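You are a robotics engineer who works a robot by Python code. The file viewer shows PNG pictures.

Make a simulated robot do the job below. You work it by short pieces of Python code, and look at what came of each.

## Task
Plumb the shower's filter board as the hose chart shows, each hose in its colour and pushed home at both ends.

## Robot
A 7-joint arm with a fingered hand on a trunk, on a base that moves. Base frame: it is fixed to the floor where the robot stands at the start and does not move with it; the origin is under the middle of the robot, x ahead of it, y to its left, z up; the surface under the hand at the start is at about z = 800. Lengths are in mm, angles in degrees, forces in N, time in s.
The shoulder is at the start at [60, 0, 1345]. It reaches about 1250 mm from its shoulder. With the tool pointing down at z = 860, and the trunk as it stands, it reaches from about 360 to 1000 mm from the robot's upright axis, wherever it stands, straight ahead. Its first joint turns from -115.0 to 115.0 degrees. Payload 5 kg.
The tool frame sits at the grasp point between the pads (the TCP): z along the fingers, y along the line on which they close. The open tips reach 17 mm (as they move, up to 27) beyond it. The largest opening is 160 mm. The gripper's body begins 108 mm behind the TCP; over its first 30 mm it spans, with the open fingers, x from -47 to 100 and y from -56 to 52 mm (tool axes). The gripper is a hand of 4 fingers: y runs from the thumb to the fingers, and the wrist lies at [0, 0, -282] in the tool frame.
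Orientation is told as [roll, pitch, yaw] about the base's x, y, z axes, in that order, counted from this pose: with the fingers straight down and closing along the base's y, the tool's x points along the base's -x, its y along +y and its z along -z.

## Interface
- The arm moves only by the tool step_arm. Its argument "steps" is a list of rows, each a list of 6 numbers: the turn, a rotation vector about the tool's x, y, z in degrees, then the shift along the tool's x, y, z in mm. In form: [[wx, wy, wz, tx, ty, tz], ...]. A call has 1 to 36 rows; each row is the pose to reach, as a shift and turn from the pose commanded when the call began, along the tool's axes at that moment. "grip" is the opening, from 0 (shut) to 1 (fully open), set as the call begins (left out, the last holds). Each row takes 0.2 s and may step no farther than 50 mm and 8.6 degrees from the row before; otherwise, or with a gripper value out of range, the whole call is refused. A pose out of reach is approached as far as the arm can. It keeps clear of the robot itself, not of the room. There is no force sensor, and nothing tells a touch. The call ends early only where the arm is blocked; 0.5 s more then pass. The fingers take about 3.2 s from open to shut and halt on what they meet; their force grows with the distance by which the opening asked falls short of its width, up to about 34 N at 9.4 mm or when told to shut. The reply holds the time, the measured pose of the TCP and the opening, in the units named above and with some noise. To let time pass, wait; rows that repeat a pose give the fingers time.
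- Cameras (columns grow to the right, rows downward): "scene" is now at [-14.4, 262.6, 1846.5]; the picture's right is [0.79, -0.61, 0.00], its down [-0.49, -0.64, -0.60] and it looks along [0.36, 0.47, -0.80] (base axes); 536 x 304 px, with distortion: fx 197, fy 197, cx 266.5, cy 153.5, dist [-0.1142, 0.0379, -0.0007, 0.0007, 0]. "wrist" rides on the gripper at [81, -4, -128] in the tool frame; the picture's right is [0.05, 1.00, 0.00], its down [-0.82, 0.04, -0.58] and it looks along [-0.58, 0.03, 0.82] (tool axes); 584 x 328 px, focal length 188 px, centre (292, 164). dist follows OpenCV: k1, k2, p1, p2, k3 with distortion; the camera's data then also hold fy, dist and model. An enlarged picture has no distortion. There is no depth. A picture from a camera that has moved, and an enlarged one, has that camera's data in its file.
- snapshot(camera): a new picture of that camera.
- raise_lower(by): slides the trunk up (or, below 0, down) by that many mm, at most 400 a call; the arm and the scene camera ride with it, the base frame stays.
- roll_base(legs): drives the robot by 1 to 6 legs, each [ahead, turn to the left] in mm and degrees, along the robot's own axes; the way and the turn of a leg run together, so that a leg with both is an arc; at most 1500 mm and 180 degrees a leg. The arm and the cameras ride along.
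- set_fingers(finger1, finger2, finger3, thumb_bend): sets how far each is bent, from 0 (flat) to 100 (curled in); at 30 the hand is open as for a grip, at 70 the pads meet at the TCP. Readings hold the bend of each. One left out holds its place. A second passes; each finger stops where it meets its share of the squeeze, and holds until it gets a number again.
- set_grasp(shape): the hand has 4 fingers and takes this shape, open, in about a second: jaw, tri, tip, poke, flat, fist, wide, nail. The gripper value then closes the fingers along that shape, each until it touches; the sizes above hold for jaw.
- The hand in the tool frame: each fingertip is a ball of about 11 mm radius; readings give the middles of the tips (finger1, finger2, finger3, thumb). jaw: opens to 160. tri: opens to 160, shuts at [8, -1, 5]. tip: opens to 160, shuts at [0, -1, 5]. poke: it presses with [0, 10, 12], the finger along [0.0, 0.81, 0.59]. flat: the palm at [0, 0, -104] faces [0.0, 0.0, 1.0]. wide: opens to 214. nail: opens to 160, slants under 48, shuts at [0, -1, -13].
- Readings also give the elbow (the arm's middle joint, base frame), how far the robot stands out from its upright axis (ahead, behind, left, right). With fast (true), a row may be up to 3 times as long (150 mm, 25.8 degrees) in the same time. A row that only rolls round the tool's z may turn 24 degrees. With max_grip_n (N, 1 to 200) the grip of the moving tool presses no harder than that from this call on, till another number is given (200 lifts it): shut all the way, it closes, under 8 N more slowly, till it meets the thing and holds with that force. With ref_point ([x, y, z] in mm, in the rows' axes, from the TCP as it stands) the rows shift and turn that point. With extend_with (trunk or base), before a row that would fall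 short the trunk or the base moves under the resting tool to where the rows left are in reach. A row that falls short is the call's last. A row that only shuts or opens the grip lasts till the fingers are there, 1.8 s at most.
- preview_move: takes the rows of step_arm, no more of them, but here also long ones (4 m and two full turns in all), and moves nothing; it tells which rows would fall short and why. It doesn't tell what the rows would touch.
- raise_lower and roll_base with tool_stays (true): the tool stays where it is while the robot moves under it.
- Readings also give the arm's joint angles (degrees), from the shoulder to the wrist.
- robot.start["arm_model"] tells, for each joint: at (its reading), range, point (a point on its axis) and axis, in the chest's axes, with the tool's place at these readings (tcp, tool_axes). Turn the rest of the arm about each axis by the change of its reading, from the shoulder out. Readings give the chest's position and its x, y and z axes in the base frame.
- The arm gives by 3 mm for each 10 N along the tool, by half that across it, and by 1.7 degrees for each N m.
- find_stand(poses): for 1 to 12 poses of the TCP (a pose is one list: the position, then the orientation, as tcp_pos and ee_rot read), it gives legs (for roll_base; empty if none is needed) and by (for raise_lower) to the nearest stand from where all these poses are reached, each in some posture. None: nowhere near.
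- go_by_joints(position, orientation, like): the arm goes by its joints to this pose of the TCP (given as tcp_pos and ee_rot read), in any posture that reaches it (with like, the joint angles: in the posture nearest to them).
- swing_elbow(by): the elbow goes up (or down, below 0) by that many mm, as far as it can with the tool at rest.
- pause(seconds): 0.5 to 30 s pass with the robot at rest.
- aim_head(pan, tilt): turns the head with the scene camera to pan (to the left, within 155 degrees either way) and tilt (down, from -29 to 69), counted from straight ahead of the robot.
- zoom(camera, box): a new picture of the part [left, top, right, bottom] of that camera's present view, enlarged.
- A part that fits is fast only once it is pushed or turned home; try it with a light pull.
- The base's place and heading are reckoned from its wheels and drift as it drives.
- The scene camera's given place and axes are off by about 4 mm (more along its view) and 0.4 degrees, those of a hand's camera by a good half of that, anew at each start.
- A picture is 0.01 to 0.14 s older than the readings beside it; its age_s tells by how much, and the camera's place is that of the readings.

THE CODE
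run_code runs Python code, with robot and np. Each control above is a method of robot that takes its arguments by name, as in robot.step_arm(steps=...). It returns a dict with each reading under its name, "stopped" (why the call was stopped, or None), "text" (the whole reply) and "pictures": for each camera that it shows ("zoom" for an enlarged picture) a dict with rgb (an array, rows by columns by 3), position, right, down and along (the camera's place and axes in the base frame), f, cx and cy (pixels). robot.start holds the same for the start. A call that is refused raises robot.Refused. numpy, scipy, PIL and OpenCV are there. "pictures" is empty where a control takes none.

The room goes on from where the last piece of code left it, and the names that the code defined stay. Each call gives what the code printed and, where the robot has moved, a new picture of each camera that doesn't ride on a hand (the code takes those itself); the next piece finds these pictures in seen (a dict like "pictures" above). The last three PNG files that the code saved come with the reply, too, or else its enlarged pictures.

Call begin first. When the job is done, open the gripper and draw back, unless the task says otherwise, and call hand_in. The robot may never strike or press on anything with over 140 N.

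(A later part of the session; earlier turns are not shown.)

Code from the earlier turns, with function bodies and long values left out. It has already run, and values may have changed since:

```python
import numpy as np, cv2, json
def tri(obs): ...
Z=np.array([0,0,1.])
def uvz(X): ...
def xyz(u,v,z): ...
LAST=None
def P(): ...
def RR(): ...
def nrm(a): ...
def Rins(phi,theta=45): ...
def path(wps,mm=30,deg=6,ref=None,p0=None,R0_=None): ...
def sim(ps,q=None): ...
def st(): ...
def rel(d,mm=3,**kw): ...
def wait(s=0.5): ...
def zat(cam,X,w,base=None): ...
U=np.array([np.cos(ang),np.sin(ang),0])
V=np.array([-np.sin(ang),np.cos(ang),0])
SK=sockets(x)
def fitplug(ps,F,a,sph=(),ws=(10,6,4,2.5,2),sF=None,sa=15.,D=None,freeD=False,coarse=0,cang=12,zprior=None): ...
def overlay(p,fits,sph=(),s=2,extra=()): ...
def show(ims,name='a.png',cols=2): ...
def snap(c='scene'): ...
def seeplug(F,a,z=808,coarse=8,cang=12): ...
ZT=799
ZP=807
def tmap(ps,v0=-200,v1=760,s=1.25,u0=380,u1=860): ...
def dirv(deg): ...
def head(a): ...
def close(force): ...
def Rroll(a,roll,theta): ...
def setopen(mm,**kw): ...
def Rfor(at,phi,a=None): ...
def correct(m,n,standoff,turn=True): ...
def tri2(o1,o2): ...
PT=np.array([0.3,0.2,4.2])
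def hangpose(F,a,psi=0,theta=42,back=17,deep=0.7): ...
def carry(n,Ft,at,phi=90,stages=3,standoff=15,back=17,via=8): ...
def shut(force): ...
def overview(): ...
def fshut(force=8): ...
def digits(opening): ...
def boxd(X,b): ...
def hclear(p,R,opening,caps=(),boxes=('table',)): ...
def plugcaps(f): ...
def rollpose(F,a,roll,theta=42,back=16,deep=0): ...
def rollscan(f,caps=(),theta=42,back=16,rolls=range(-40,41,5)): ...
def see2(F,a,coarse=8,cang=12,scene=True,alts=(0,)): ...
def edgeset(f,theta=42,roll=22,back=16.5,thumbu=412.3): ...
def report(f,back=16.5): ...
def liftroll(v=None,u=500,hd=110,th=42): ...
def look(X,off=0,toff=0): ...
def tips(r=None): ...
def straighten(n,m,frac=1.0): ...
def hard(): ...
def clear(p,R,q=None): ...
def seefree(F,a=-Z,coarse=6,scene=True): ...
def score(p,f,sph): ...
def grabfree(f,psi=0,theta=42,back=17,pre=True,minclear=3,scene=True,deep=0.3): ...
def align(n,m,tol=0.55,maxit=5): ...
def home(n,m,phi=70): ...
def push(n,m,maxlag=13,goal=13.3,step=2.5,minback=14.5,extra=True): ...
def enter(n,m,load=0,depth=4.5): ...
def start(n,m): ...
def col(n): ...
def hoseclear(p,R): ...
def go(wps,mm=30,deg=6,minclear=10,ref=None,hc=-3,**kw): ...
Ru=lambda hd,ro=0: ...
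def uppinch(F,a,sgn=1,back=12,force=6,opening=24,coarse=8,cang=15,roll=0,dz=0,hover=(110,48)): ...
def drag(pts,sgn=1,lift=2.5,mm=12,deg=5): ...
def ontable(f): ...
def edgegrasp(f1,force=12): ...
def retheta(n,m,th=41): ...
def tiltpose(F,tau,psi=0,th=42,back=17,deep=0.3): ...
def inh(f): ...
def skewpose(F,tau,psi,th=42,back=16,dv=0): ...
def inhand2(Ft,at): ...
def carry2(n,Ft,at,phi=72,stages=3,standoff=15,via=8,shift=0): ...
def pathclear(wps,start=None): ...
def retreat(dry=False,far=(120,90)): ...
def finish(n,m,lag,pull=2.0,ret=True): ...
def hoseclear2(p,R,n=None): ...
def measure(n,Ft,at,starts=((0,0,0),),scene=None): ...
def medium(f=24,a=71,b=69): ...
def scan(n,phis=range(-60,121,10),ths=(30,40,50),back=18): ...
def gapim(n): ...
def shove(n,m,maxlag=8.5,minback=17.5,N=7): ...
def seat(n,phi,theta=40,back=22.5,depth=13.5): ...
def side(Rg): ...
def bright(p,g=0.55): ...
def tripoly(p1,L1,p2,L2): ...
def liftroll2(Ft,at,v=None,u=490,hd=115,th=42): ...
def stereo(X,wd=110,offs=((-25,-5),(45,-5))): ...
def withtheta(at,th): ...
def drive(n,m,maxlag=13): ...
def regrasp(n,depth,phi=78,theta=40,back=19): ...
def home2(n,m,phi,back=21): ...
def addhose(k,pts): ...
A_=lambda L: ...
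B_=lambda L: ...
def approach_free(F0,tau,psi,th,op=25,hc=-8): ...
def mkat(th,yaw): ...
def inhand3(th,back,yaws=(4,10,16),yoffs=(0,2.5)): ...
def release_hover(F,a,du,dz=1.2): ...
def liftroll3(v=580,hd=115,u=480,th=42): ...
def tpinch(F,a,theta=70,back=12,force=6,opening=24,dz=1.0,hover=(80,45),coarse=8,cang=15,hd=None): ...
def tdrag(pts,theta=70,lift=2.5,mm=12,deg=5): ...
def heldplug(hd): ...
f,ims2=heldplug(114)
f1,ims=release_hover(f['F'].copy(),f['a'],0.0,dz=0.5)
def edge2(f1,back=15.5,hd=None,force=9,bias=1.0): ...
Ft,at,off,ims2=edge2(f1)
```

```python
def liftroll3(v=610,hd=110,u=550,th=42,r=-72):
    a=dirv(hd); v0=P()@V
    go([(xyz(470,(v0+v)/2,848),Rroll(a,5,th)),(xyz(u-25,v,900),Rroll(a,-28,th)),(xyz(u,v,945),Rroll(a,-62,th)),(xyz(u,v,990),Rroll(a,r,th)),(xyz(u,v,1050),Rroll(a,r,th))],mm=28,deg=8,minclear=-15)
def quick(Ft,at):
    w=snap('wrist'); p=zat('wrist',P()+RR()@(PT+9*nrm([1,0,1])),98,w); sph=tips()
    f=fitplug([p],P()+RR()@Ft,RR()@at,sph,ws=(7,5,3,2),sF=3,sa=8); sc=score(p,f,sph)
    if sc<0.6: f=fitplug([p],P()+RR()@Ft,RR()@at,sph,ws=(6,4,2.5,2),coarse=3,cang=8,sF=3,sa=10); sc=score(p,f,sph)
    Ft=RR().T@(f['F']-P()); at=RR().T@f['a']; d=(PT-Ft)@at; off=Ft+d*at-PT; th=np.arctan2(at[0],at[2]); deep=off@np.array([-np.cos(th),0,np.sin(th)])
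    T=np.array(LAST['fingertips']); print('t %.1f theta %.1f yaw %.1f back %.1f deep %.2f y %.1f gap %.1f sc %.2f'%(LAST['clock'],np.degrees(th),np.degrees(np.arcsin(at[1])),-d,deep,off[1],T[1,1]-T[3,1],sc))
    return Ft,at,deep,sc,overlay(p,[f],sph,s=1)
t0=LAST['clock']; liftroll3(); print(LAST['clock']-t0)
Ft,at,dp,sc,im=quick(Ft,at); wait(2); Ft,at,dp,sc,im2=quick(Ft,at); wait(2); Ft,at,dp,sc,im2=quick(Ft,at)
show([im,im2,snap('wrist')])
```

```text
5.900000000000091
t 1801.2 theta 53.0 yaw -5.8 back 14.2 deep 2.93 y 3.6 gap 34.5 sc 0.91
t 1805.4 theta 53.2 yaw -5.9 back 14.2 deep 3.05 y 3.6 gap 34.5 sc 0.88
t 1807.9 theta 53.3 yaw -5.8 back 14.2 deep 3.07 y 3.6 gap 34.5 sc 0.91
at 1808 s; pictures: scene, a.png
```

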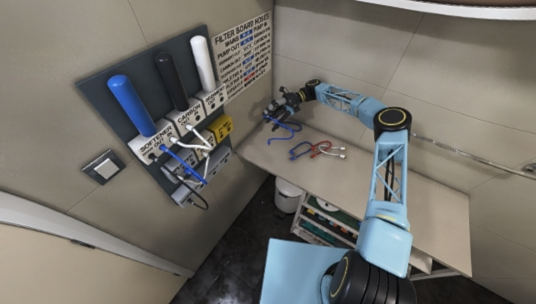

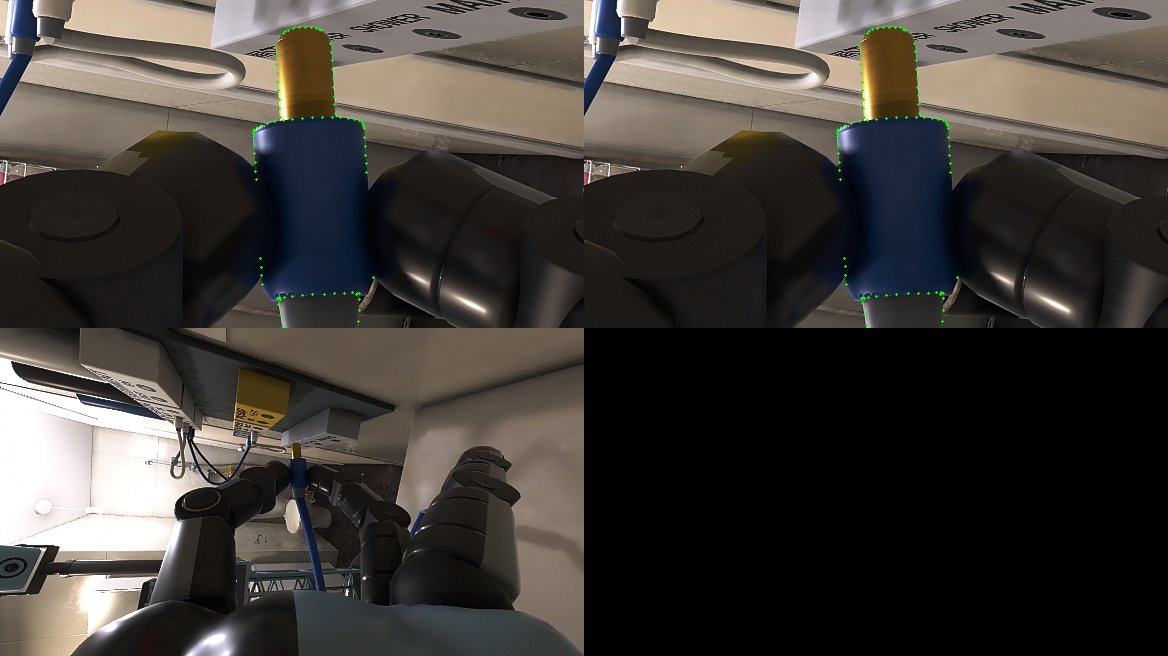

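```python
n='SPL_B'
tipt=Ft+14*at; Rg=Rfor(at,73)
print(clear(SK[n]+V*5-Rg@tipt,Rg),hoseclear(SK[n]+V*5-Rg@tipt,Rg))
go([(xyz(500,625,1055)-Rg@tipt,Rg)],mm=10,deg=3,minclear=3); Ft,at,dp,sc,im=quick(Ft,at)
if abs(dp-3.05)<0.7 and sc>0.6:
    tipt=Ft+14*at; Rg=Rfor(at,73)
    go([(SK[n]-V*72+U*25-Rg@tipt,Rg),(SK[n]-V*40-Rg@tipt,Rg),(SK[n]-V*12-Rg@tipt,Rg)],mm=14,deg=5,minclear=3,hc=-6); st()
    m=measure(n,Ft,at); show(m['ims']+[snap('wrist')])
```

```text
(6.7, 'row2', 13) (-9.0, 'w1', 4, 8)
t 1810.2 theta 53.3 yaw -6.1 back 14.2 deep 2.79 y 3.6 gap 34.5 sc 0.89
uvz [ 148.73  657.73 1057.8 ] q [ 20.3  73.4  73.1 119.7  18.3  21.3  65.4] elbow [ 533.5    97.16 1312.2 ] open 128.5 stop None t 1818.1
tip [ -0.48 -10.82   2.79] tilt u 0.4 z 0.6 sc 0.87/-1.00 Ft [10.6   2.12 14.48] th 53.6
at 1820 s; pictures: scene, a.png
```

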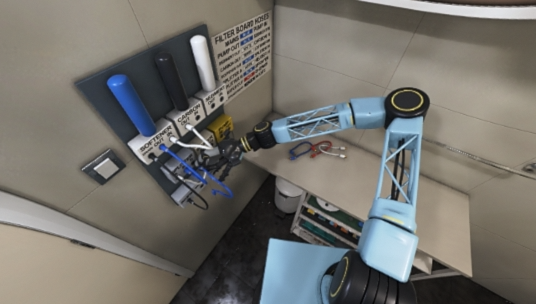

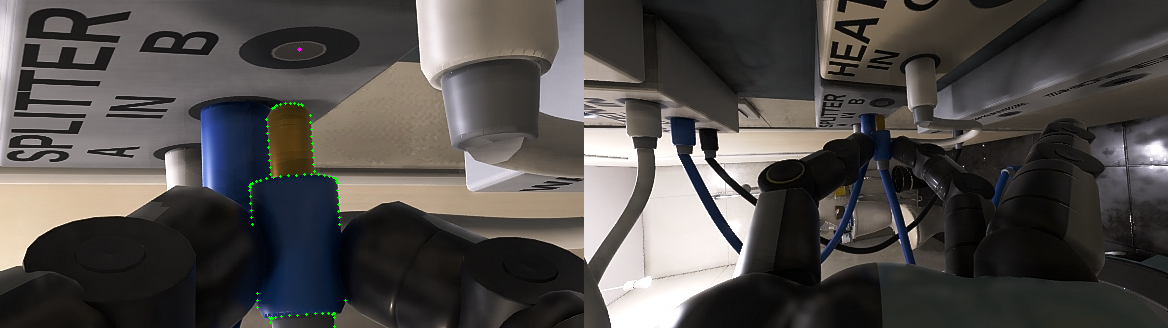

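```python
m=start(n,m)
if m['e'][1]<4.2: rel(V*(5-m['e'][1]),mm=1); m=measure(n,m['Ft'],m['at'])
m=retheta(n,m,42)
m,lag=push(n,m,maxlag=3.5,goal=8,step=2,minback=17); show(m['ims']+[snap('wrist'),zat('scene',xyz(150,620,980),120)]); print(lag)
```

```text
tip [ 0.85 -2.51 -0.29] tilt u 0.4 z -0.1 sc 0.92/-1.00 Ft [10.61  2.18 14.42] th 53.6  
tip [ 1.   -2.58 -0.21] tilt u 0.2 z -0.1 sc 0.89/-1.00 Ft [10.68  2.16 14.2 ] th 53.4  
tip [ 0.42 -2.32 -0.28] tilt u 0.1 z -0.2 sc 0.93/-1.00 Ft [10.75  2.15 14.06] th 53.4  
tip [-1.68  3.72 -0.53] tilt u -0.9 z 0.1 sc 0.88/-1.00 Ft [10.05  2.2  14.72] th 52.5  
tip [-1.53  4.4  -0.44] tilt u -1.6 z -0.5 sc 0.89/-1.00 Ft [ 9.78  2.57 14.77] th 51.7  
tip [-1.12  4.53 -0.4 ] tilt u -2.3 z -0.4 sc 0.92/-1.00 Ft [ 7.38  2.73 16.14] th 40.2  
tip [-1.46  4.64 -0.54] tilt u -3.3 z -0.3 sc 0.95/-1.00 Ft [ 7.09  2.74 14.88] th 39.2  
   cmd 2.0 lag 0.2 pinch-face 21.5
tip [-1.71  7.16 -0.52] tilt u -0.5 z 1.5 sc 0.90/-1.00 Ft [ 7.21  2.67 14.89] th 42.4  
   cmd 4.0 lag 0.5 pinch-face 19.8
tip [-1.66  8.03 -0.51] tilt u -0.7 z 0.1 sc 0.90/-1.00 Ft [ 6.46  3.29 14.81] th 41.8  
   cmd 6.0 lag 0.2 pinch-face 17.5
0.20591069303259246
at 1837 s; pictures: scene, a.png
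```

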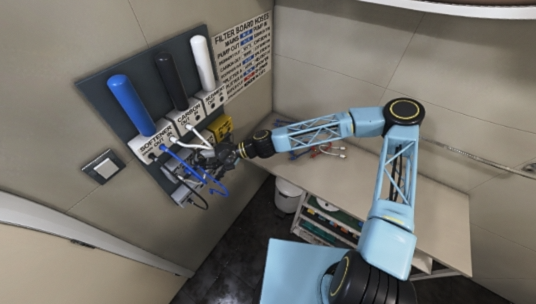

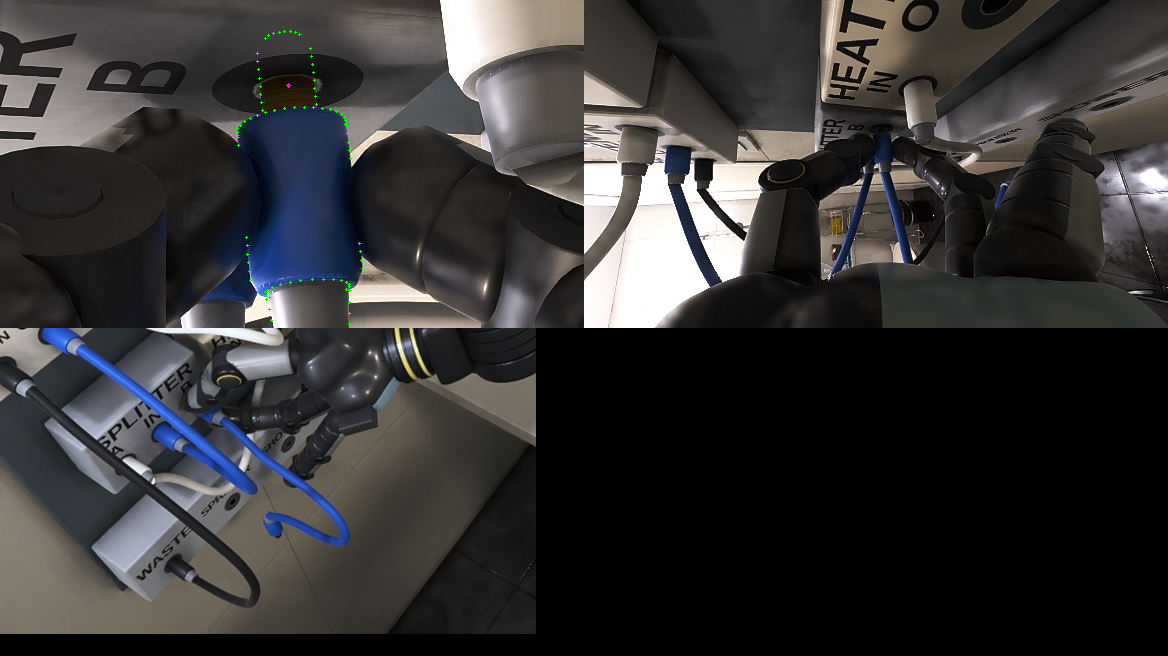

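```python
def regrasp(n,depth,phi=78,theta=40,back=19):
    Rg=Rins(phi,theta); F=SK[n]-V*(14-depth); c=F-V*back
    go([(c-Rg@PT,Rg)],mm=4,deg=3,minclear=-30,ref=PT,hc=-20)
    m=measure(n,RR().T@(F-P()),RR().T@V,starts=[(0,0,0),(-1,0,7),(-1,0,-7)] if depth<12 else [(0,0,0)]); d=m['Ft']-back*m['at']-PT; print('pinch off',d)
    if np.linalg.norm(d)>1 and np.linalg.norm(d)<5 and m['sc']>0.6: rel(RR()@d,mm=1.5); m=measure(n,m['Ft']-d,m['at'])
    return m
m,lag=home2(n,m,76); show(m['ims']+[gapim(n),snap('wrist')]); print(lag)
```

```text
tip [-0.79  7.91 -0.02] tilt u 0.2 z 3.6 sc 0.89/-1.00 Ft [12.    2.19 18.95] th 41.3  
pinch off [-2.12  3.43 -1.  ]
tip [-0.63  7.82  0.03] tilt u 0.2 z 3.7 sc 0.89/-1.00 Ft [13.88 -1.35 19.83] th 41.3  
hard gap 32.5 [[29.8, 125.7, -16.3], [-0.4, 14.8, 6.6], [-30.6, 125.5, -15.4], [-0.1, -17.7, 3.2]]
tip [-1.11  8.16 -0.13] tilt u -0.4 z 4.1 sc 0.85/-1.00 Ft [13.63 -0.94 19.41] th 40.8  
tip [-1.04  8.12 -0.11] tilt u -0.0 z 3.9 sc 0.81/-1.00 Ft [13.75 -0.77 19.33] th 41.1  
tip [-1.48  8.55 -0.48] tilt u 1.4 z 2.7 sc 0.83/-1.00 Ft [13.69 -0.09 19.62] th 42.1  
tip [-1.53  8.66 -0.58] tilt u -0.7 z 1.4 sc 0.78/-1.00 Ft [13.12  0.27 19.59] th 40.0  
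   cmd 3.3 lag 2.1 pinch-face 24.6
tip [-1.21  9.49 -0.37] tilt u -0.4 z 0.6 sc 0.81/-1.00 Ft [13.    0.65 19.58] th 40.1  
   cmd 5.6 lag 4.6 pinch-face 24.8
tip [-0.8   9.89 -0.08] tilt u -0.3 z 0.8 sc 0.82/-1.00 Ft [13.32  0.57 18.62] th 40.2  
   cmd 7.9 lag 5.1 pinch-face 23.0
tip [-1.02 12.71 -0.11] tilt u -0.2 z 0.7 sc 0.78/-1.00 Ft [13.44  0.54 18.48] th 40.3  
   cmd 10.2 lag 5.3 pinch-face 20.9
tip [-1.16 14.75 -0.29] tilt u 0.4 z -0.1 sc 0.73/-1.00 Ft [13.27  1.03 18.58] th 40.8  
   cmd 12.5 lag 5.1 pinch-face 18.4
tip [-0.85 14.64 -0.17] tilt u 0.7 z 0.1 sc 0.72/-1.00 Ft [13.27  0.95 18.02] th 41.1  
   cmd 14.8 lag 6.8 pinch-face 17.7
tip [-0.79 14.67 -0.14] tilt u 0.9 z 0.2 sc 0.76/-1.00 Ft [13.12  1.23 17.74] th 41.5  
   cmd 17.1 lag 9.1 pinch-face 17.8
9.114832942030354
at 1859 s; pictures: scene, a.png
```

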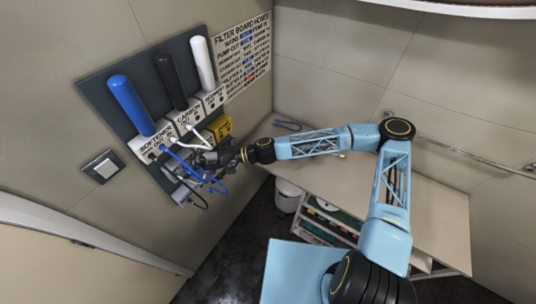

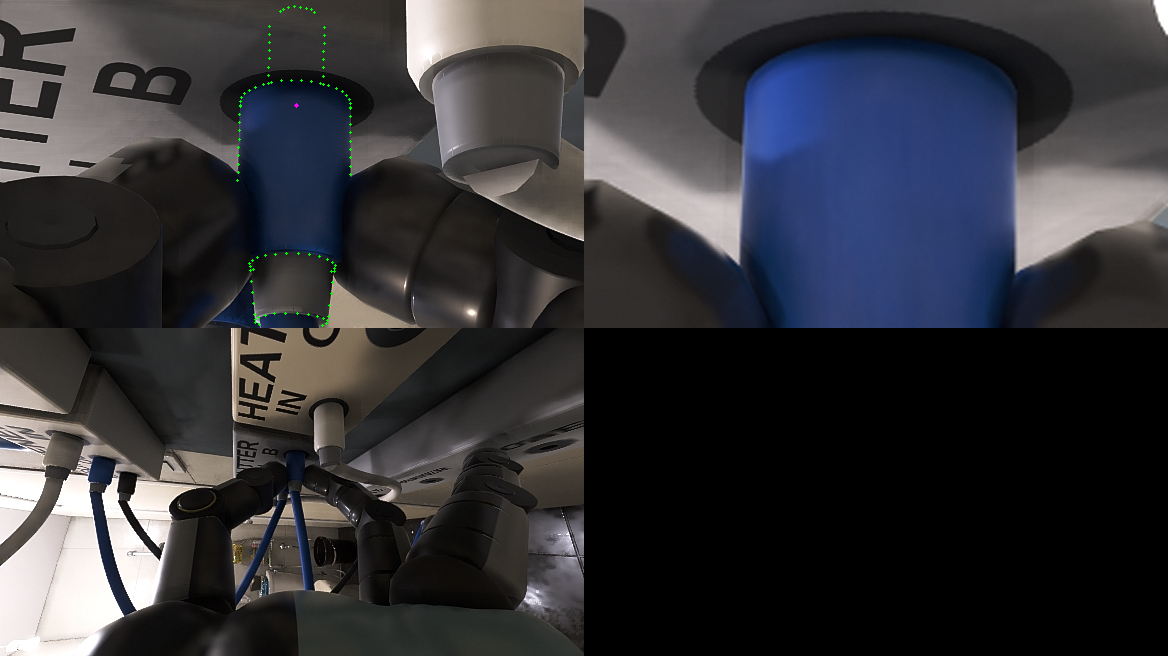

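```python
addhose('b2',[(146,699,1050),(146,667,1050),(146,625,1042),(146,580,1020),(147,548,990),(147,540,960),(145,562,930),(140,610,912),(136,640,900),(136,640,868)])
m=finish(n,m,lag,ret=False); s_=side(RR()); p0=P()
wps=[(p0-V*18+s_*8,None),(p0-V*36+s_*22,None),(p0-V*52+s_*48,None),(p0-V*70+s_*110,None)]
for p,_ in wps: print(hoseclear(p,RR()))
go(wps,mm=8,minclear=-5,hc=-20); st()
show([m['ims'][0],snap('wrist'),zat('scene',xyz(150,620,980),120)])
```

```text
tip [-0.04 14.17  0.11] tilt u 0.2 z 0.4 sc 0.78/-1.00 Ft [13.53  0.63 18.83] th 40.5  
tip [-0.73 14.39 -0.06] tilt u 0.1 z 0.5 sc 0.83/-1.00 Ft [12.86  2.28 18.71] th 40.3  
DEPTH pulled 14.2 released 14.4
(1.1, 'b2', 0, 6)
(10.2, 'b2', 1, 12)
(20.3, 'w1', 6, 14)
(53.4, 'w1', 6, 12)
uvz [ 251.88  606.45 1079.5 ] q [ 36.3  81.6  77.9 124.3  14.7  18.4  60.9] elbow [ 546.52  -37.79 1240.6 ] open 26.2 stop None t 1868.3
at 1869 s; pictures: scene, a.png
```

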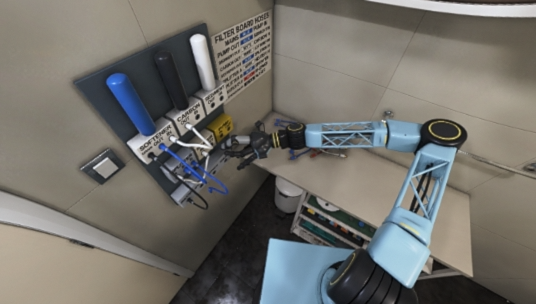

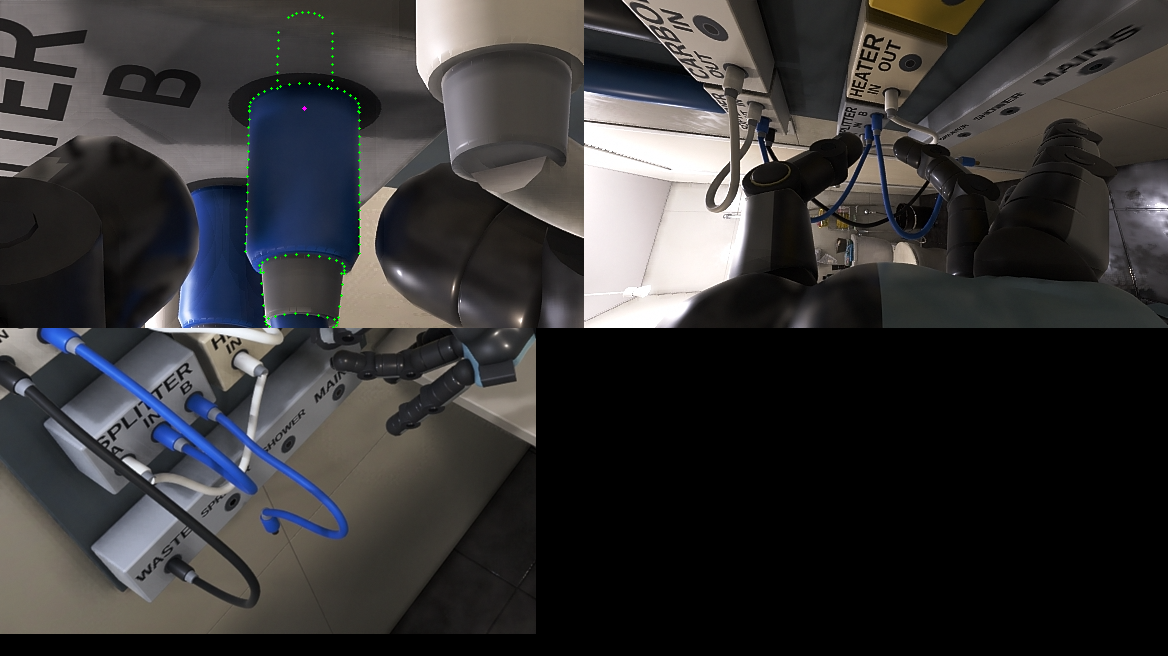

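```python
w=snap('wrist'); s=zat('scene',xyz(150,620,980),120)
X,e=tri([(w,968-584,162),(s,271,524-328)]); print(uvz(X),e)
f,ims=seefree(X-Z*12,-Z,coarse=6); F0=f['F'].copy()
Lw=tripoly(w,[(880-584,150),(886-584,200),(897-584,229),(915-584,235),(935-584,218)],s,A_([(215,414),(250,442),(290,467),(325,494),(343,520),(341,533),(325,532),(295,519),(268,512)]))
show(ims)
```

```text
[135.29 646.82 878.82] [0.5234775793170813, 0.5234775793170253]
free [136.32 647.51 871.6 ] [-0.01  0.01 -1.  ] [0.75, 0.71] 122
[ 144.7   646.11 1043.59] [0.17 0.17]
[ 106.04  577.34 1019.69] [0.05 0.05]
[ 121.12  534.61 1007.09] [0.06 0.06]
[137.76 528.05 986.5 ] [0.02 0.02]
[139.35 552.03 953.57] [0.09 0.09]
at 1869 s; pictures: a.png
```

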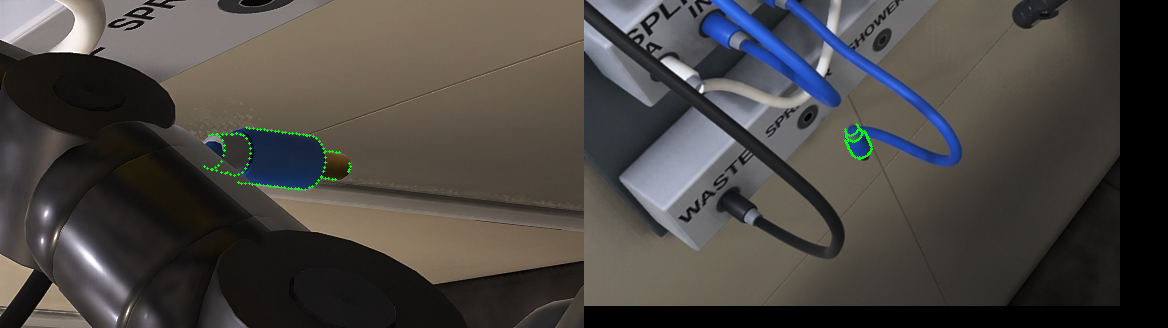

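```python
addhose('b2',[(146,699,1050),(146,667,1050),(145,625,1040),(143,580,1020),(141,545,1000),(140,535,975),(139,552,953),(138,600,930),(136,647,904)])
def scanfree(F0,taus=(10,16,22,28),psis=(0,6,12,20),ths=(42,48)):
  for tau in taus:
    for psi in psis:
        row=[]
        for th in ths:
            pg,Rg,s_=skewpose(F0,tau,psi,th); row.append((th,clear(pg,Rg),hoseclear(pg,Rg)))
        print(tau,psi,row)
scanfree(F0)
```

```text
10 0 [(42, (-8.9, 'row3', 4), (1.2, 'b2', 6, 17)), (48, (-13.3, 'row3', 4), (5.5, 'b2', 7, 0))]
10 6 [(42, (-8.0, 'row3', 4), (-5.9, 'b2', 6, 17)), (48, (-11.7, 'row3', 4), (1.7, 'b2', 6, 17))]
10 12 [(42, (-5.4, 'row3', 4), (-12.4, 'b2', 6, 17)), (48, (-7.7, 'row3', 4), (-4.9, 'b2', 6, 17))]
10 20 [(42, (0.2, 'row3', 4), (-11.2, 'b2', 6, 17)), (48, (-0.4, 'row3', 4), (-10.7, 'b2', 6, 17))]
16 0 [(42, (-2.3, 'row3', 4), (4.0, 'b2', 7, 0)), (48, (-6.6, 'row3', 4), (4.0, 'b2', 7, 0))]
16 6 [(42, (-1.0, 'row3', 4), (-0.1, 'b2', 6, 17)), (48, (-4.8, 'row3', 4), (4.0, 'b2', 7, 0))]
16 12 [(42, (1.4, 'row3', 4), (-3.2, 'b2', 6, 17)), (48, (-1.4, 'row3', 4), (2.6, 'b2', 6, 17))]
16 20 [(42, (6.3, 'row3', 4), (-2.9, 'b2', 6, 17)), (48, (4.8, 'row3', 4), (-0.2, 'b2', 6, 17))]
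22 0 [(42, (4.7, 'row3', 4), (2.4, 'b2', 7, 0)), (48, (0.4, 'row3', 4), (2.4, 'b2', 7, 0))]
22 6 [(42, (6.0, 'row3', 4), (2.4, 'b2', 7, 0)), (48, (2.1, 'row3', 4), (2.4, 'b2', 7, 0))]
22 12 [(42, (8.1, 'row3', 4), (2.5, 'b2', 7, 0)), (48, (4.9, 'row3', 4), (2.5, 'b2', 7, 0))]
22 20 [(42, (12.3, 'row3', 4), (2.4, 'b2', 6, 26)), (48, (10.2, 'row3', 4), (2.8, 'b2', 7, 0))]
28 0 [(42, (11.7, 'row3', 4), (0.8, 'b2', 7, 0)), (48, (7.4, 'row3', 4), (0.8, 'b2', 7, 0))]
28 6 [(42, (12.9, 'row3', 4), (0.8, 'b2', 7, 0)), (48, (9.0, 'row3', 4), (0.8, 'b2', 7, 0))]
28 12 [(42, (14.7, 'row3', 4), (0.9, 'b2', 7, 0)), (48, (11.3, 'row3', 4), (0.9, 'b2', 7, 0))]
28 20 [(42, (18.2, 'row3', 4), (1.2, 'b2', 7, 0)), (48, (15.6, 'row3', 4), (1.2, 'b2', 7, 0))]
at 1869 s; pictures: none, as the robot has not moved
```

```python
def approach_free(F0,tau,psi,th,op=25,hc=-8,back=15):
    setopen(op,max_grip_n=10)
    pg,Rg,s_=skewpose(F0,tau,psi,th,back=back)
    go([(pg+s_*80-V*20,Rg),(pg+s_*24,Rg)],mm=12,deg=5,minclear=0,hc=hc); wait(0.5)
    f,ims=seefree(F0,-Z,coarse=5,scene=False)
    for k in range(4):
        if f['sc'][0]<0.6: show(ims); raise Exception('fit')
        pg,Rg,s_=skewpose(f['F'],tau,psi,th,back=back); go([(pg,Rg)],mm=4,deg=3,minclear=-2,hc=-15); wait(0.5)
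        f,ims=seefree(f['F'],-Z,coarse=4,scene=False); Ft,at,b,off=inh(f)
        if np.hypot(off[0],off[2])<1.1 and back-1.5<b<back+1.5 and f['sc'][0]>=0.6: break
    return f,ims
pg,Rg,s_=skewpose(F0,21,8,42)
go([(pg+s_*120-V*45+Z*30,Rg)],mm=20,deg=6,minclear=3)
f,ims=approach_free(F0,21,8,42)
fshut(10); Ft,at,im,sc=inhand3(43,16,(8,14,20))
n='SPRAYER'
for ph in (50,60,70,80,90,100):
    Rg=Rfor(at,ph); p=SK[n]+V*6-Rg@(Ft+14*at); print(ph,clear(p,Rg),hoseclear(p,Rg))
show(ims+[im,snap('wrist')])
```

```text
free [135.32 647.73 872.37] [ 0.02 -0.01 -1.  ] [0.92] 92
free [135.8  648.28 872.41] [ 0.01 -0.   -1.  ] [0.92] 95
  rel: theta 45.5 yaw 20.6 back 14.6 off [ 1.17 -0.45 -0.95]
free [136.97 647.95 872.72] [ 0.01 -0.   -1.  ] [0.92] 89
  rel: theta 45.7 yaw 21.0 back 15.9 off [ 0.13  0.24 -0.26]
gap 35.9 [[30.3, 124.6, -15.2], [-0.6, 20.9, 6.3], [-29.5, 124.8, -15.1], [-0.3, -15.0, 4.0]]
  rel: theta 46.1 yaw 4.9 back 18.3 off [-0.9   5.19  0.29]
   sc 0.91
50 (10.4, 'row3', 14) (-1.1, 'b2', 7, 2)
60 (10.4, 'row3', 14) (-3.8, 'b2', 7, 2)
70 (10.4, 'row3', 14) (-5.1, 'b2', 7, 2)
80 (10.4, 'row3', 14) (-4.6, 'b2', 7, 2)
90 (10.4, 'row3', 14) (-2.5, 'b2', 7, 2)
100 (10.4, 'row3', 14) (-0.9, 'b2', 7, 1)
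at 1883 s; pictures: scene, a.png
```

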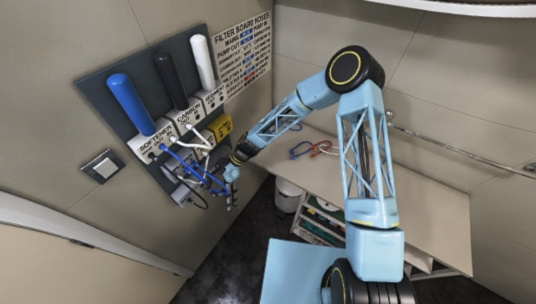

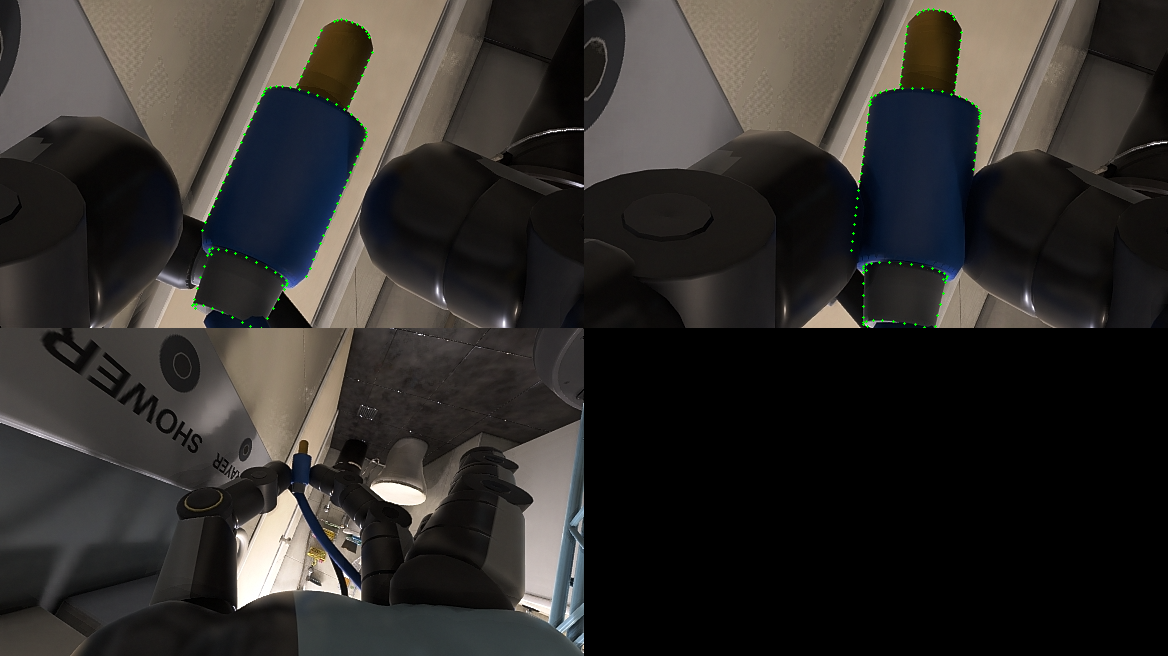

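```python
addhose('b2',[(146,699,1050),(146,667,1050),(145,625,1040),(143,580,1020)])
Ft,at,ims=carry2(n,Ft,at,78,stages=2,shift=8); st()
m=measure(n,Ft,at); m=start(n,m)
if m['e'][1]<4.2: rel(V*(5-m['e'][1]),mm=1); m=measure(n,m['Ft'],m['at'])
m,lag=push(n,m,maxlag=3.5,goal=8,step=2,minback=17); show(m['ims']+[snap('wrist'),zat('scene',xyz(150,620,950),120)]); print(lag)
```

```text
rel: theta 43.8 yaw 5.7 back 18.6 off [-1.28  5.06  0.53]
   sc 0.88
  rel: theta 41.3 yaw 8.6 back 19.2 off [-1.9   4.76  0.7 ]
   sc 0.84
uvz [134.45 646.93 886.4 ] q [ 27.1 107.4  65.4 118.1  17.5  14.5  28.9] elbow [ 526.25   37.52 1010.5 ] open 128.4 stop None t 1891.0
tip [ -0.52 -16.32   1.  ] tilt u -0.7 z -0.7 sc 0.84/-1.00 Ft [11.14  7.75 18.49] th 40.5  
tip [-0.19 -2.51  0.66] tilt u -0.4 z 0.7 sc 0.90/-1.00 Ft [10.77  7.86 19.21] th 40.0  
tip [-1.14  3.41 -0.21] tilt u -3.8 z -1.6 sc 0.79/-1.00 Ft [10.14  8.23 18.67] th 36.1  
tip [-1.2   3.9  -0.28] tilt u -4.8 z -1.9 sc 0.81/-1.00 Ft [ 9.8   8.21 18.62] th 35.0  
tip [-2.26  5.92 -0.63] tilt u -3.3 z -0.8 sc 0.82/-1.00 Ft [ 9.87  7.82 18.4 ] th 36.7  
   cmd 2.0 lag 0.1 pinch-face 26.5
tip [-0.87  7.74 -0.27] tilt u -1.6 z 0.8 sc 0.77/-1.00 Ft [10.44  7.42 17.75] th 38.8  
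   cmd 4.0 lag -0.8 pinch-face 23.6
tip [-1.34  8.83 -0.29] tilt u -0.8 z 0.3 sc 0.79/-1.00 Ft [10.06  7.5  17.57] th 39.5  
   cmd 6.0 lag -0.6 pinch-face 21.8
-0.582269341259007
at 1900 s; pictures: scene, a.png
```

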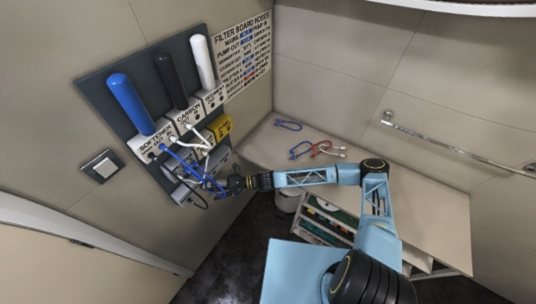

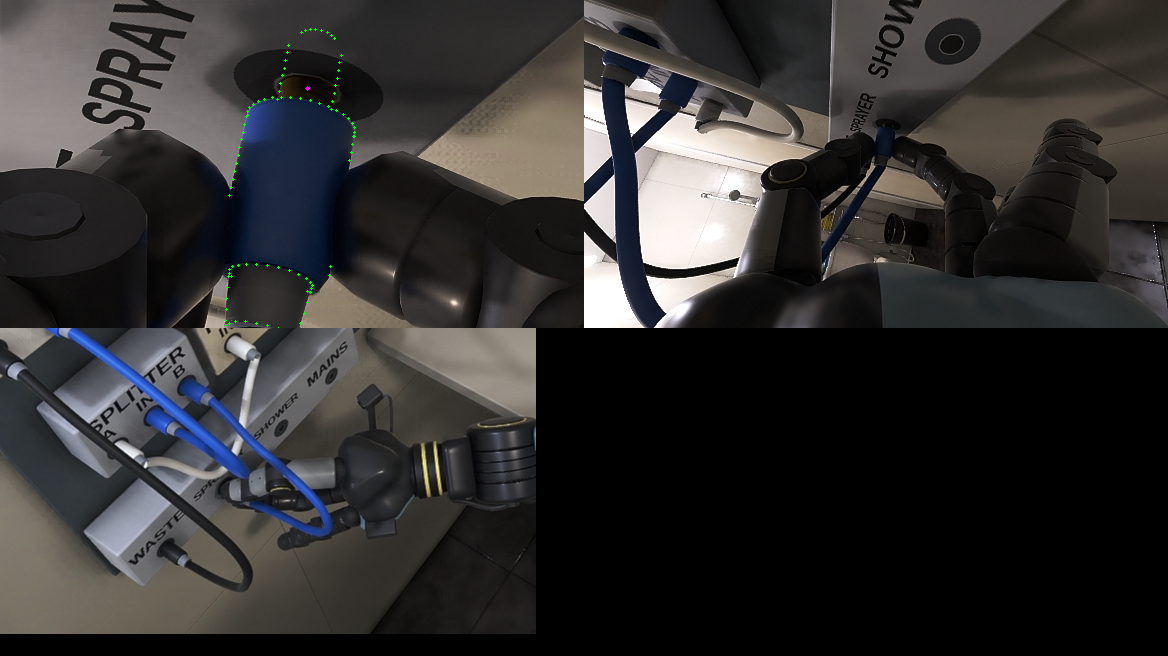

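```python
m,lag=home2(n,m,80); g=gapim(n); print(lag)
addhose('b2',[(146,699,1050),(146,667,1050),(145,625,1040),(143,580,1020),(141,548,990),(139,545,955),(136,580,915),(133,625,890),(132,667,880),(132,699,880)])
if m['e'][1]>13.4 and m['sc']>0.55:
    m=finish(n,m,lag,ret=False); g2=gapim(n); retreat(); show([g,g2,m['ims'][0],zat('scene',xyz(150,620,950),120)])
else: show(m['ims']+[g])
```

```text
tip [-0.41  8.18 -0.08] tilt u -1.1 z -3.6 sc 0.86/-1.00 Ft [13.72  0.28 21.09] th 38.7  
pinch off [ 0.31 -1.12  0.53]
tip [-1.2   8.48 -0.26] tilt u -1.5 z -3.7 sc 0.84/-1.00 Ft [13.3   1.22 20.02] th 38.2  
hard gap 32.1 [[30.3, 125.9, -15.6], [-0.5, 15.0, 6.1], [-29.6, 126.2, -16.1], [0.3, -17.1, 2.7]]
tip [-1.87  8.58 -0.71] tilt u -3.4 z -2.5 sc 0.79/-1.00 Ft [12.95  1.31 19.56] th 36.7  
tip [-1.12  8.6  -0.51] tilt u -1.7 z -1.9 sc 0.87/-1.00 Ft [13.26  1.21 19.08] th 38.4  
tip [-1.84  9.31 -0.69] tilt u -1.0 z -1.4 sc 0.83/-1.00 Ft [13.11  1.16 19.19] th 39.2  
   cmd 2.8 lag 2.3 pinch-face 24.4
tip [-1.05  9.64 -0.34] tilt u -0.9 z -1.5 sc 0.84/-1.00 Ft [13.07  1.28 18.98] th 39.3  
   cmd 5.1 lag 3.9 pinch-face 23.7
tip [-1.92 10.89 -0.5 ] tilt u -0.6 z -1.7 sc 0.86/-1.00 Ft [13.18  1.41 18.48] th 39.6  
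   cmd 7.4 lag 5.0 pinch-face 22.5
tip [-0.84 14.2  -0.25] tilt u -1.0 z -0.9 sc 0.82/-1.00 Ft [13.31  1.15 18.17] th 39.4  
   cmd 9.7 lag 3.8 pinch-face 19.0
tip [-0.88 14.48 -0.26] tilt u -0.3 z -0.4 sc 0.82/-1.00 Ft [13.39  1.05 17.93] th 40.1  
   cmd 12.0 lag 5.7 pinch-face 18.6
tip [-0.72 14.44 -0.18] tilt u -0.2 z -0.2 sc 0.80/-1.00 Ft [13.23  1.19 17.43] th 40.3  
   cmd 14.3 lag 7.4 pinch-face 18.0
tip [-1.45 14.92 -0.24] tilt u 0.4 z 0.1 sc 0.83/-1.00 Ft [12.79  1.22 18.16] th 41.0  
   cmd 16.6 lag 9.5 pinch-face 17.8
9.52547858778312
tip [-0.88 14.39 -0.15] tilt u -0.7 z 0.1 sc 0.79/-1.00 Ft [13.88  0.7  17.94] th 39.7  
tip [-0.97 14.46 -0.21] tilt u -0.5 z -0.7 sc 0.77/-1.00 Ft [13.76  0.4  17.98] th 39.8  
DEPTH pulled 14.4 released 14.5
retreat clearance 4.2 [[39.0, -24.0, 7.0], [79.0, -60.0, 14.0], [118.0, -90.0, 21.0]]
at 1924 s; pictures: scene, a.png
```

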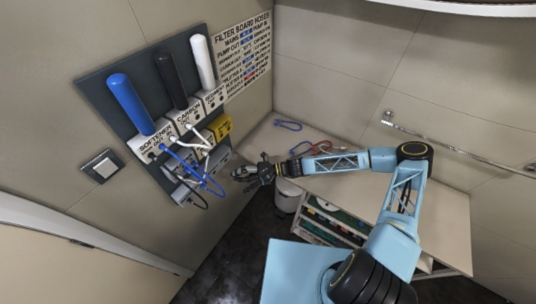

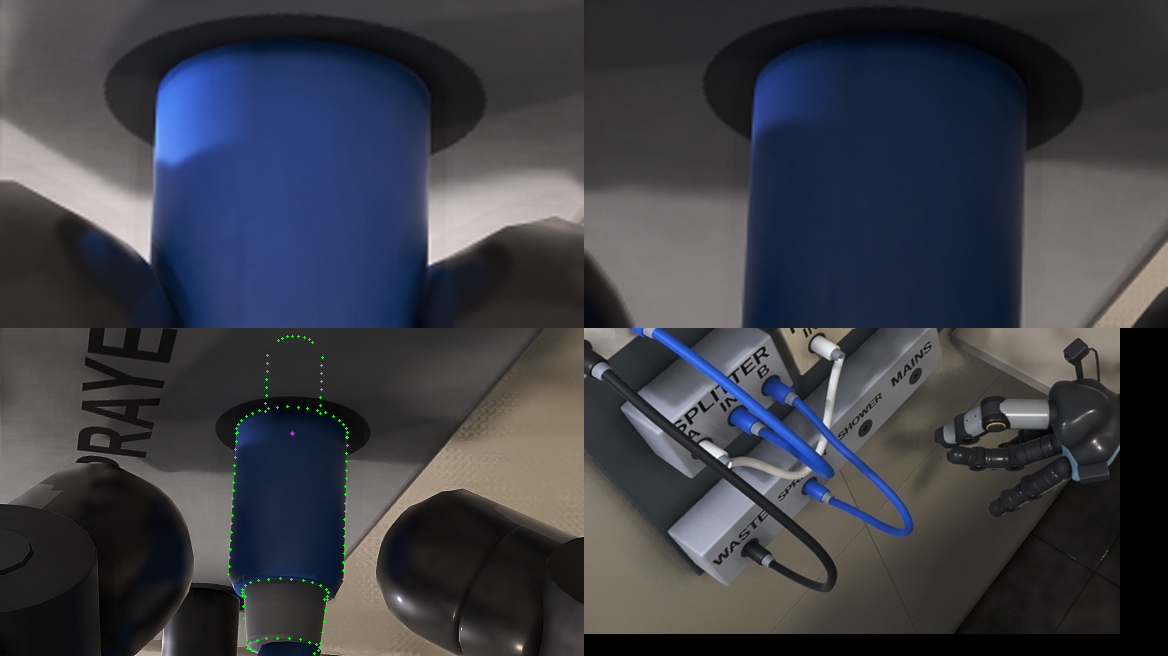

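```python
go([(xyz(320,520,1000),Rins(70,45)),(xyz(400,430,1120),Rroll(dirv(110),-30,65))],mm=30,deg=7)
w,s=overview(); look(xyz(700,280,800)); s2=zat('scene',xyz(700,280,800),75); show([tmap(s,v0=0),s2],cols=1)
```

```text
at 1933 s; pictures: scene, a.png
```

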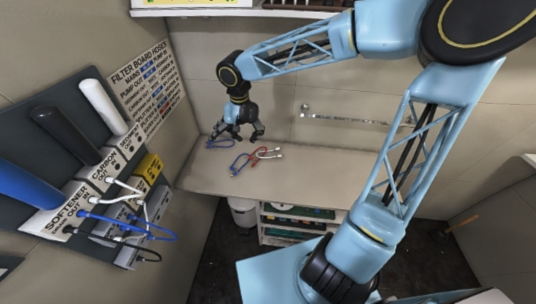

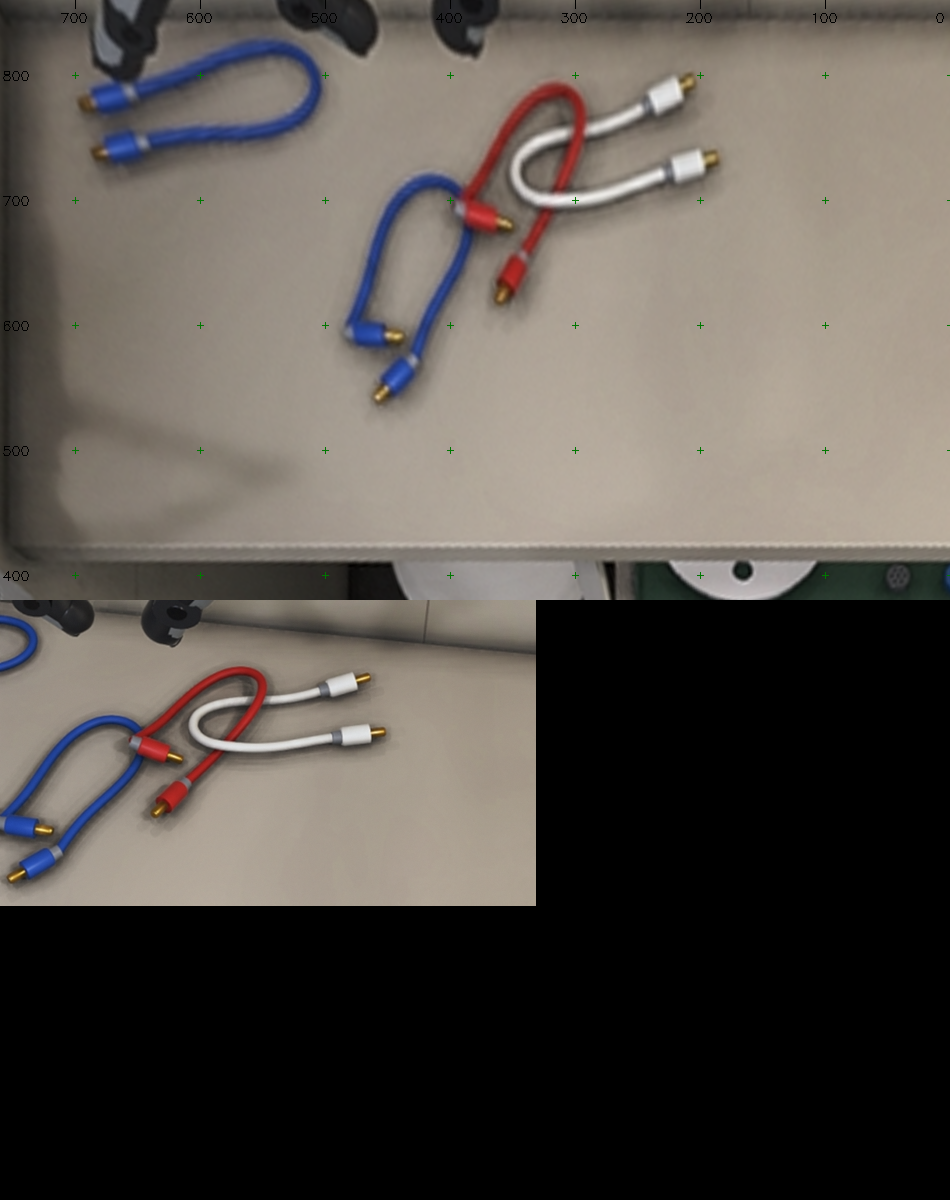

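```python
print(sim(path([(xyz(730,215,900),Rroll(dirv(-76),0,90))],35,7,None)))
ims=uppinch(xyz(731,199,ZP),dirv(-76),sgn=1,hover=(90,48),dz=0.6)
drag([(700,195,-100),(650,190,-130),(600,190,-150)],sgn=1,lift=2.5)
w=snap('wrist'); look(xyz(650,280,800),-30); s2=zat('scene',xyz(660,280,800),100); show(ims+[w,s2])
```

```text
(array([  50.74,   70.  ,   69.82,   97.01,  -71.23,   68.69, -130.91]), np.float64(2.147413311490737e-05), (-0.4, 'bar', 22))
Traceback (most recent call last):
  File "code242", line 2, in <module>
    ims=uppinch(xyz(731,199,ZP),dirv(-76),sgn=1,hover=(90,48),dz=0.6)
  File "code116", line 6, in uppinch
    go([(c+Z*hh,Rg) for hh in hover],mm=35,deg=7,minclear=5)
    ~~^^^^^^^^^^^^^^^^^^^^^^^^^^^^^^^^^^^^^^^^^^^^^^^^^^^^^^
  File "code114", line 18, in go
    return _go(wps,mm,deg,minclear,ref,**kw)
Exception: clearance (1.6, 'bar', 22) q [  50.22   72.43   66.96   97.3   -73.98   65.89 -129.99] e 2.1442008413004965e-05
at 1934 s; pictures: scene
```

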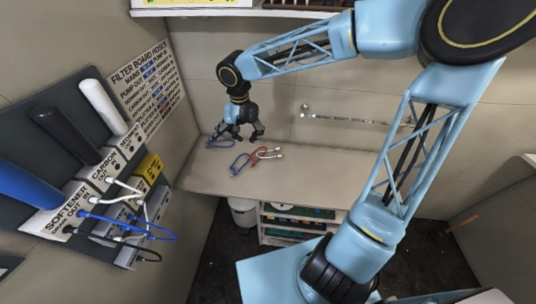

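```python
go([(xyz(620,240,900),Rroll(dirv(-76),0,90))],mm=35,deg=7,minclear=5)
ims=uppinch(xyz(731,199,ZP),dirv(-76),sgn=1,hover=(48,),dz=0.6)
drag([(700,195,-100),(650,190,-130),(600,190,-150)],sgn=1,lift=2.5)
w=snap('wrist'); look(xyz(650,280,800),-30); s2=zat('scene',xyz(660,280,800),100); show(ims+[w,s2])
```

```text
plug [726.71 200.13 809.49] head -72.8 pitch -0.0 sc 0.95
uvz [724.17 211.9  818.65] q [  50.5   75.9   67.    97.9  -78.4   65.6 -131.4] elbow [ 511.05 -156.2  1284.3 ] open 24.2 stop None t 1942.0
gap 32.7 [[30.1, 124.1, -13.7], [-0.9, 10.6, 4.3], [-30.3, 121.9, -13.3], [1.1, -22.1, 4.6]]
gap 29.0
uvz [596.31 195.62 822.8 ] q [ 53.8  66.9  62.3 117.5 -79.5  55.8 -41.1] elbow [ 481.62 -175.43 1357.5 ] open 135.7 stop None t 1949.4
at 1951 s; pictures: scene, a.png
```

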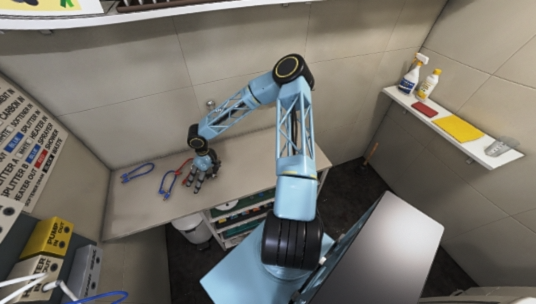

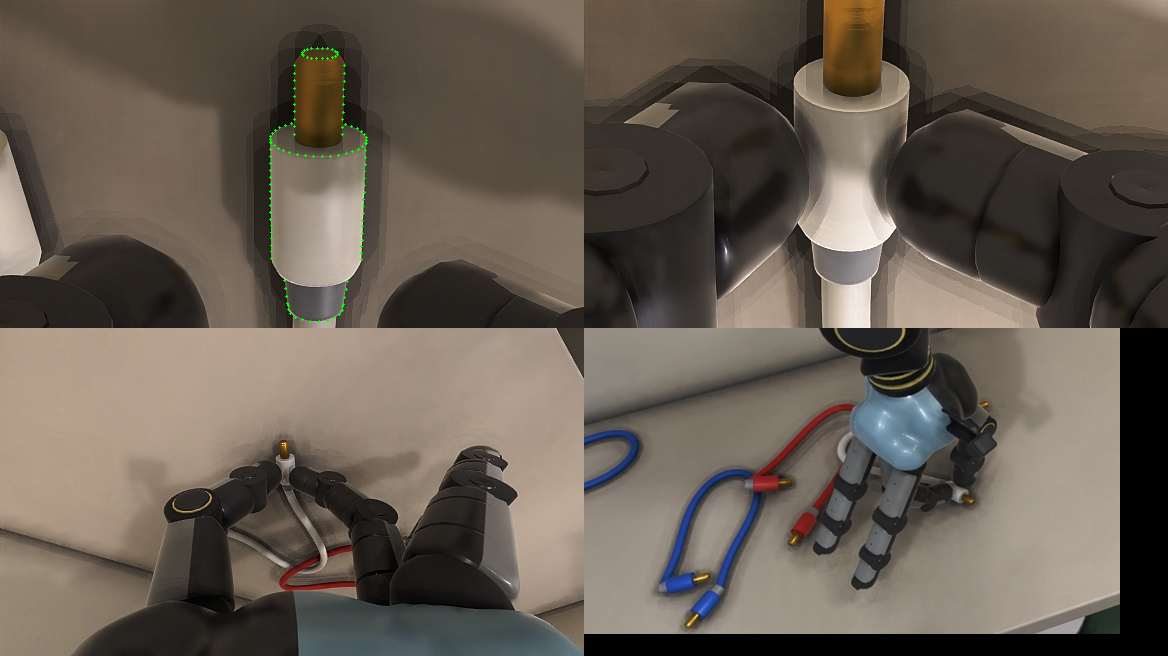

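```python
setopen(24,max_grip_n=6); rel(Z*30,mm=8); go([(xyz(520,150,960),RR())],mm=25)
w=snap('wrist'); s2=zat('scene',xyz(660,280,800),100); show([tmap(s2,v0=50,v1=520,s=1.8,u0=480),s2])
```

```text
at 1956 s; pictures: scene, a.png
```

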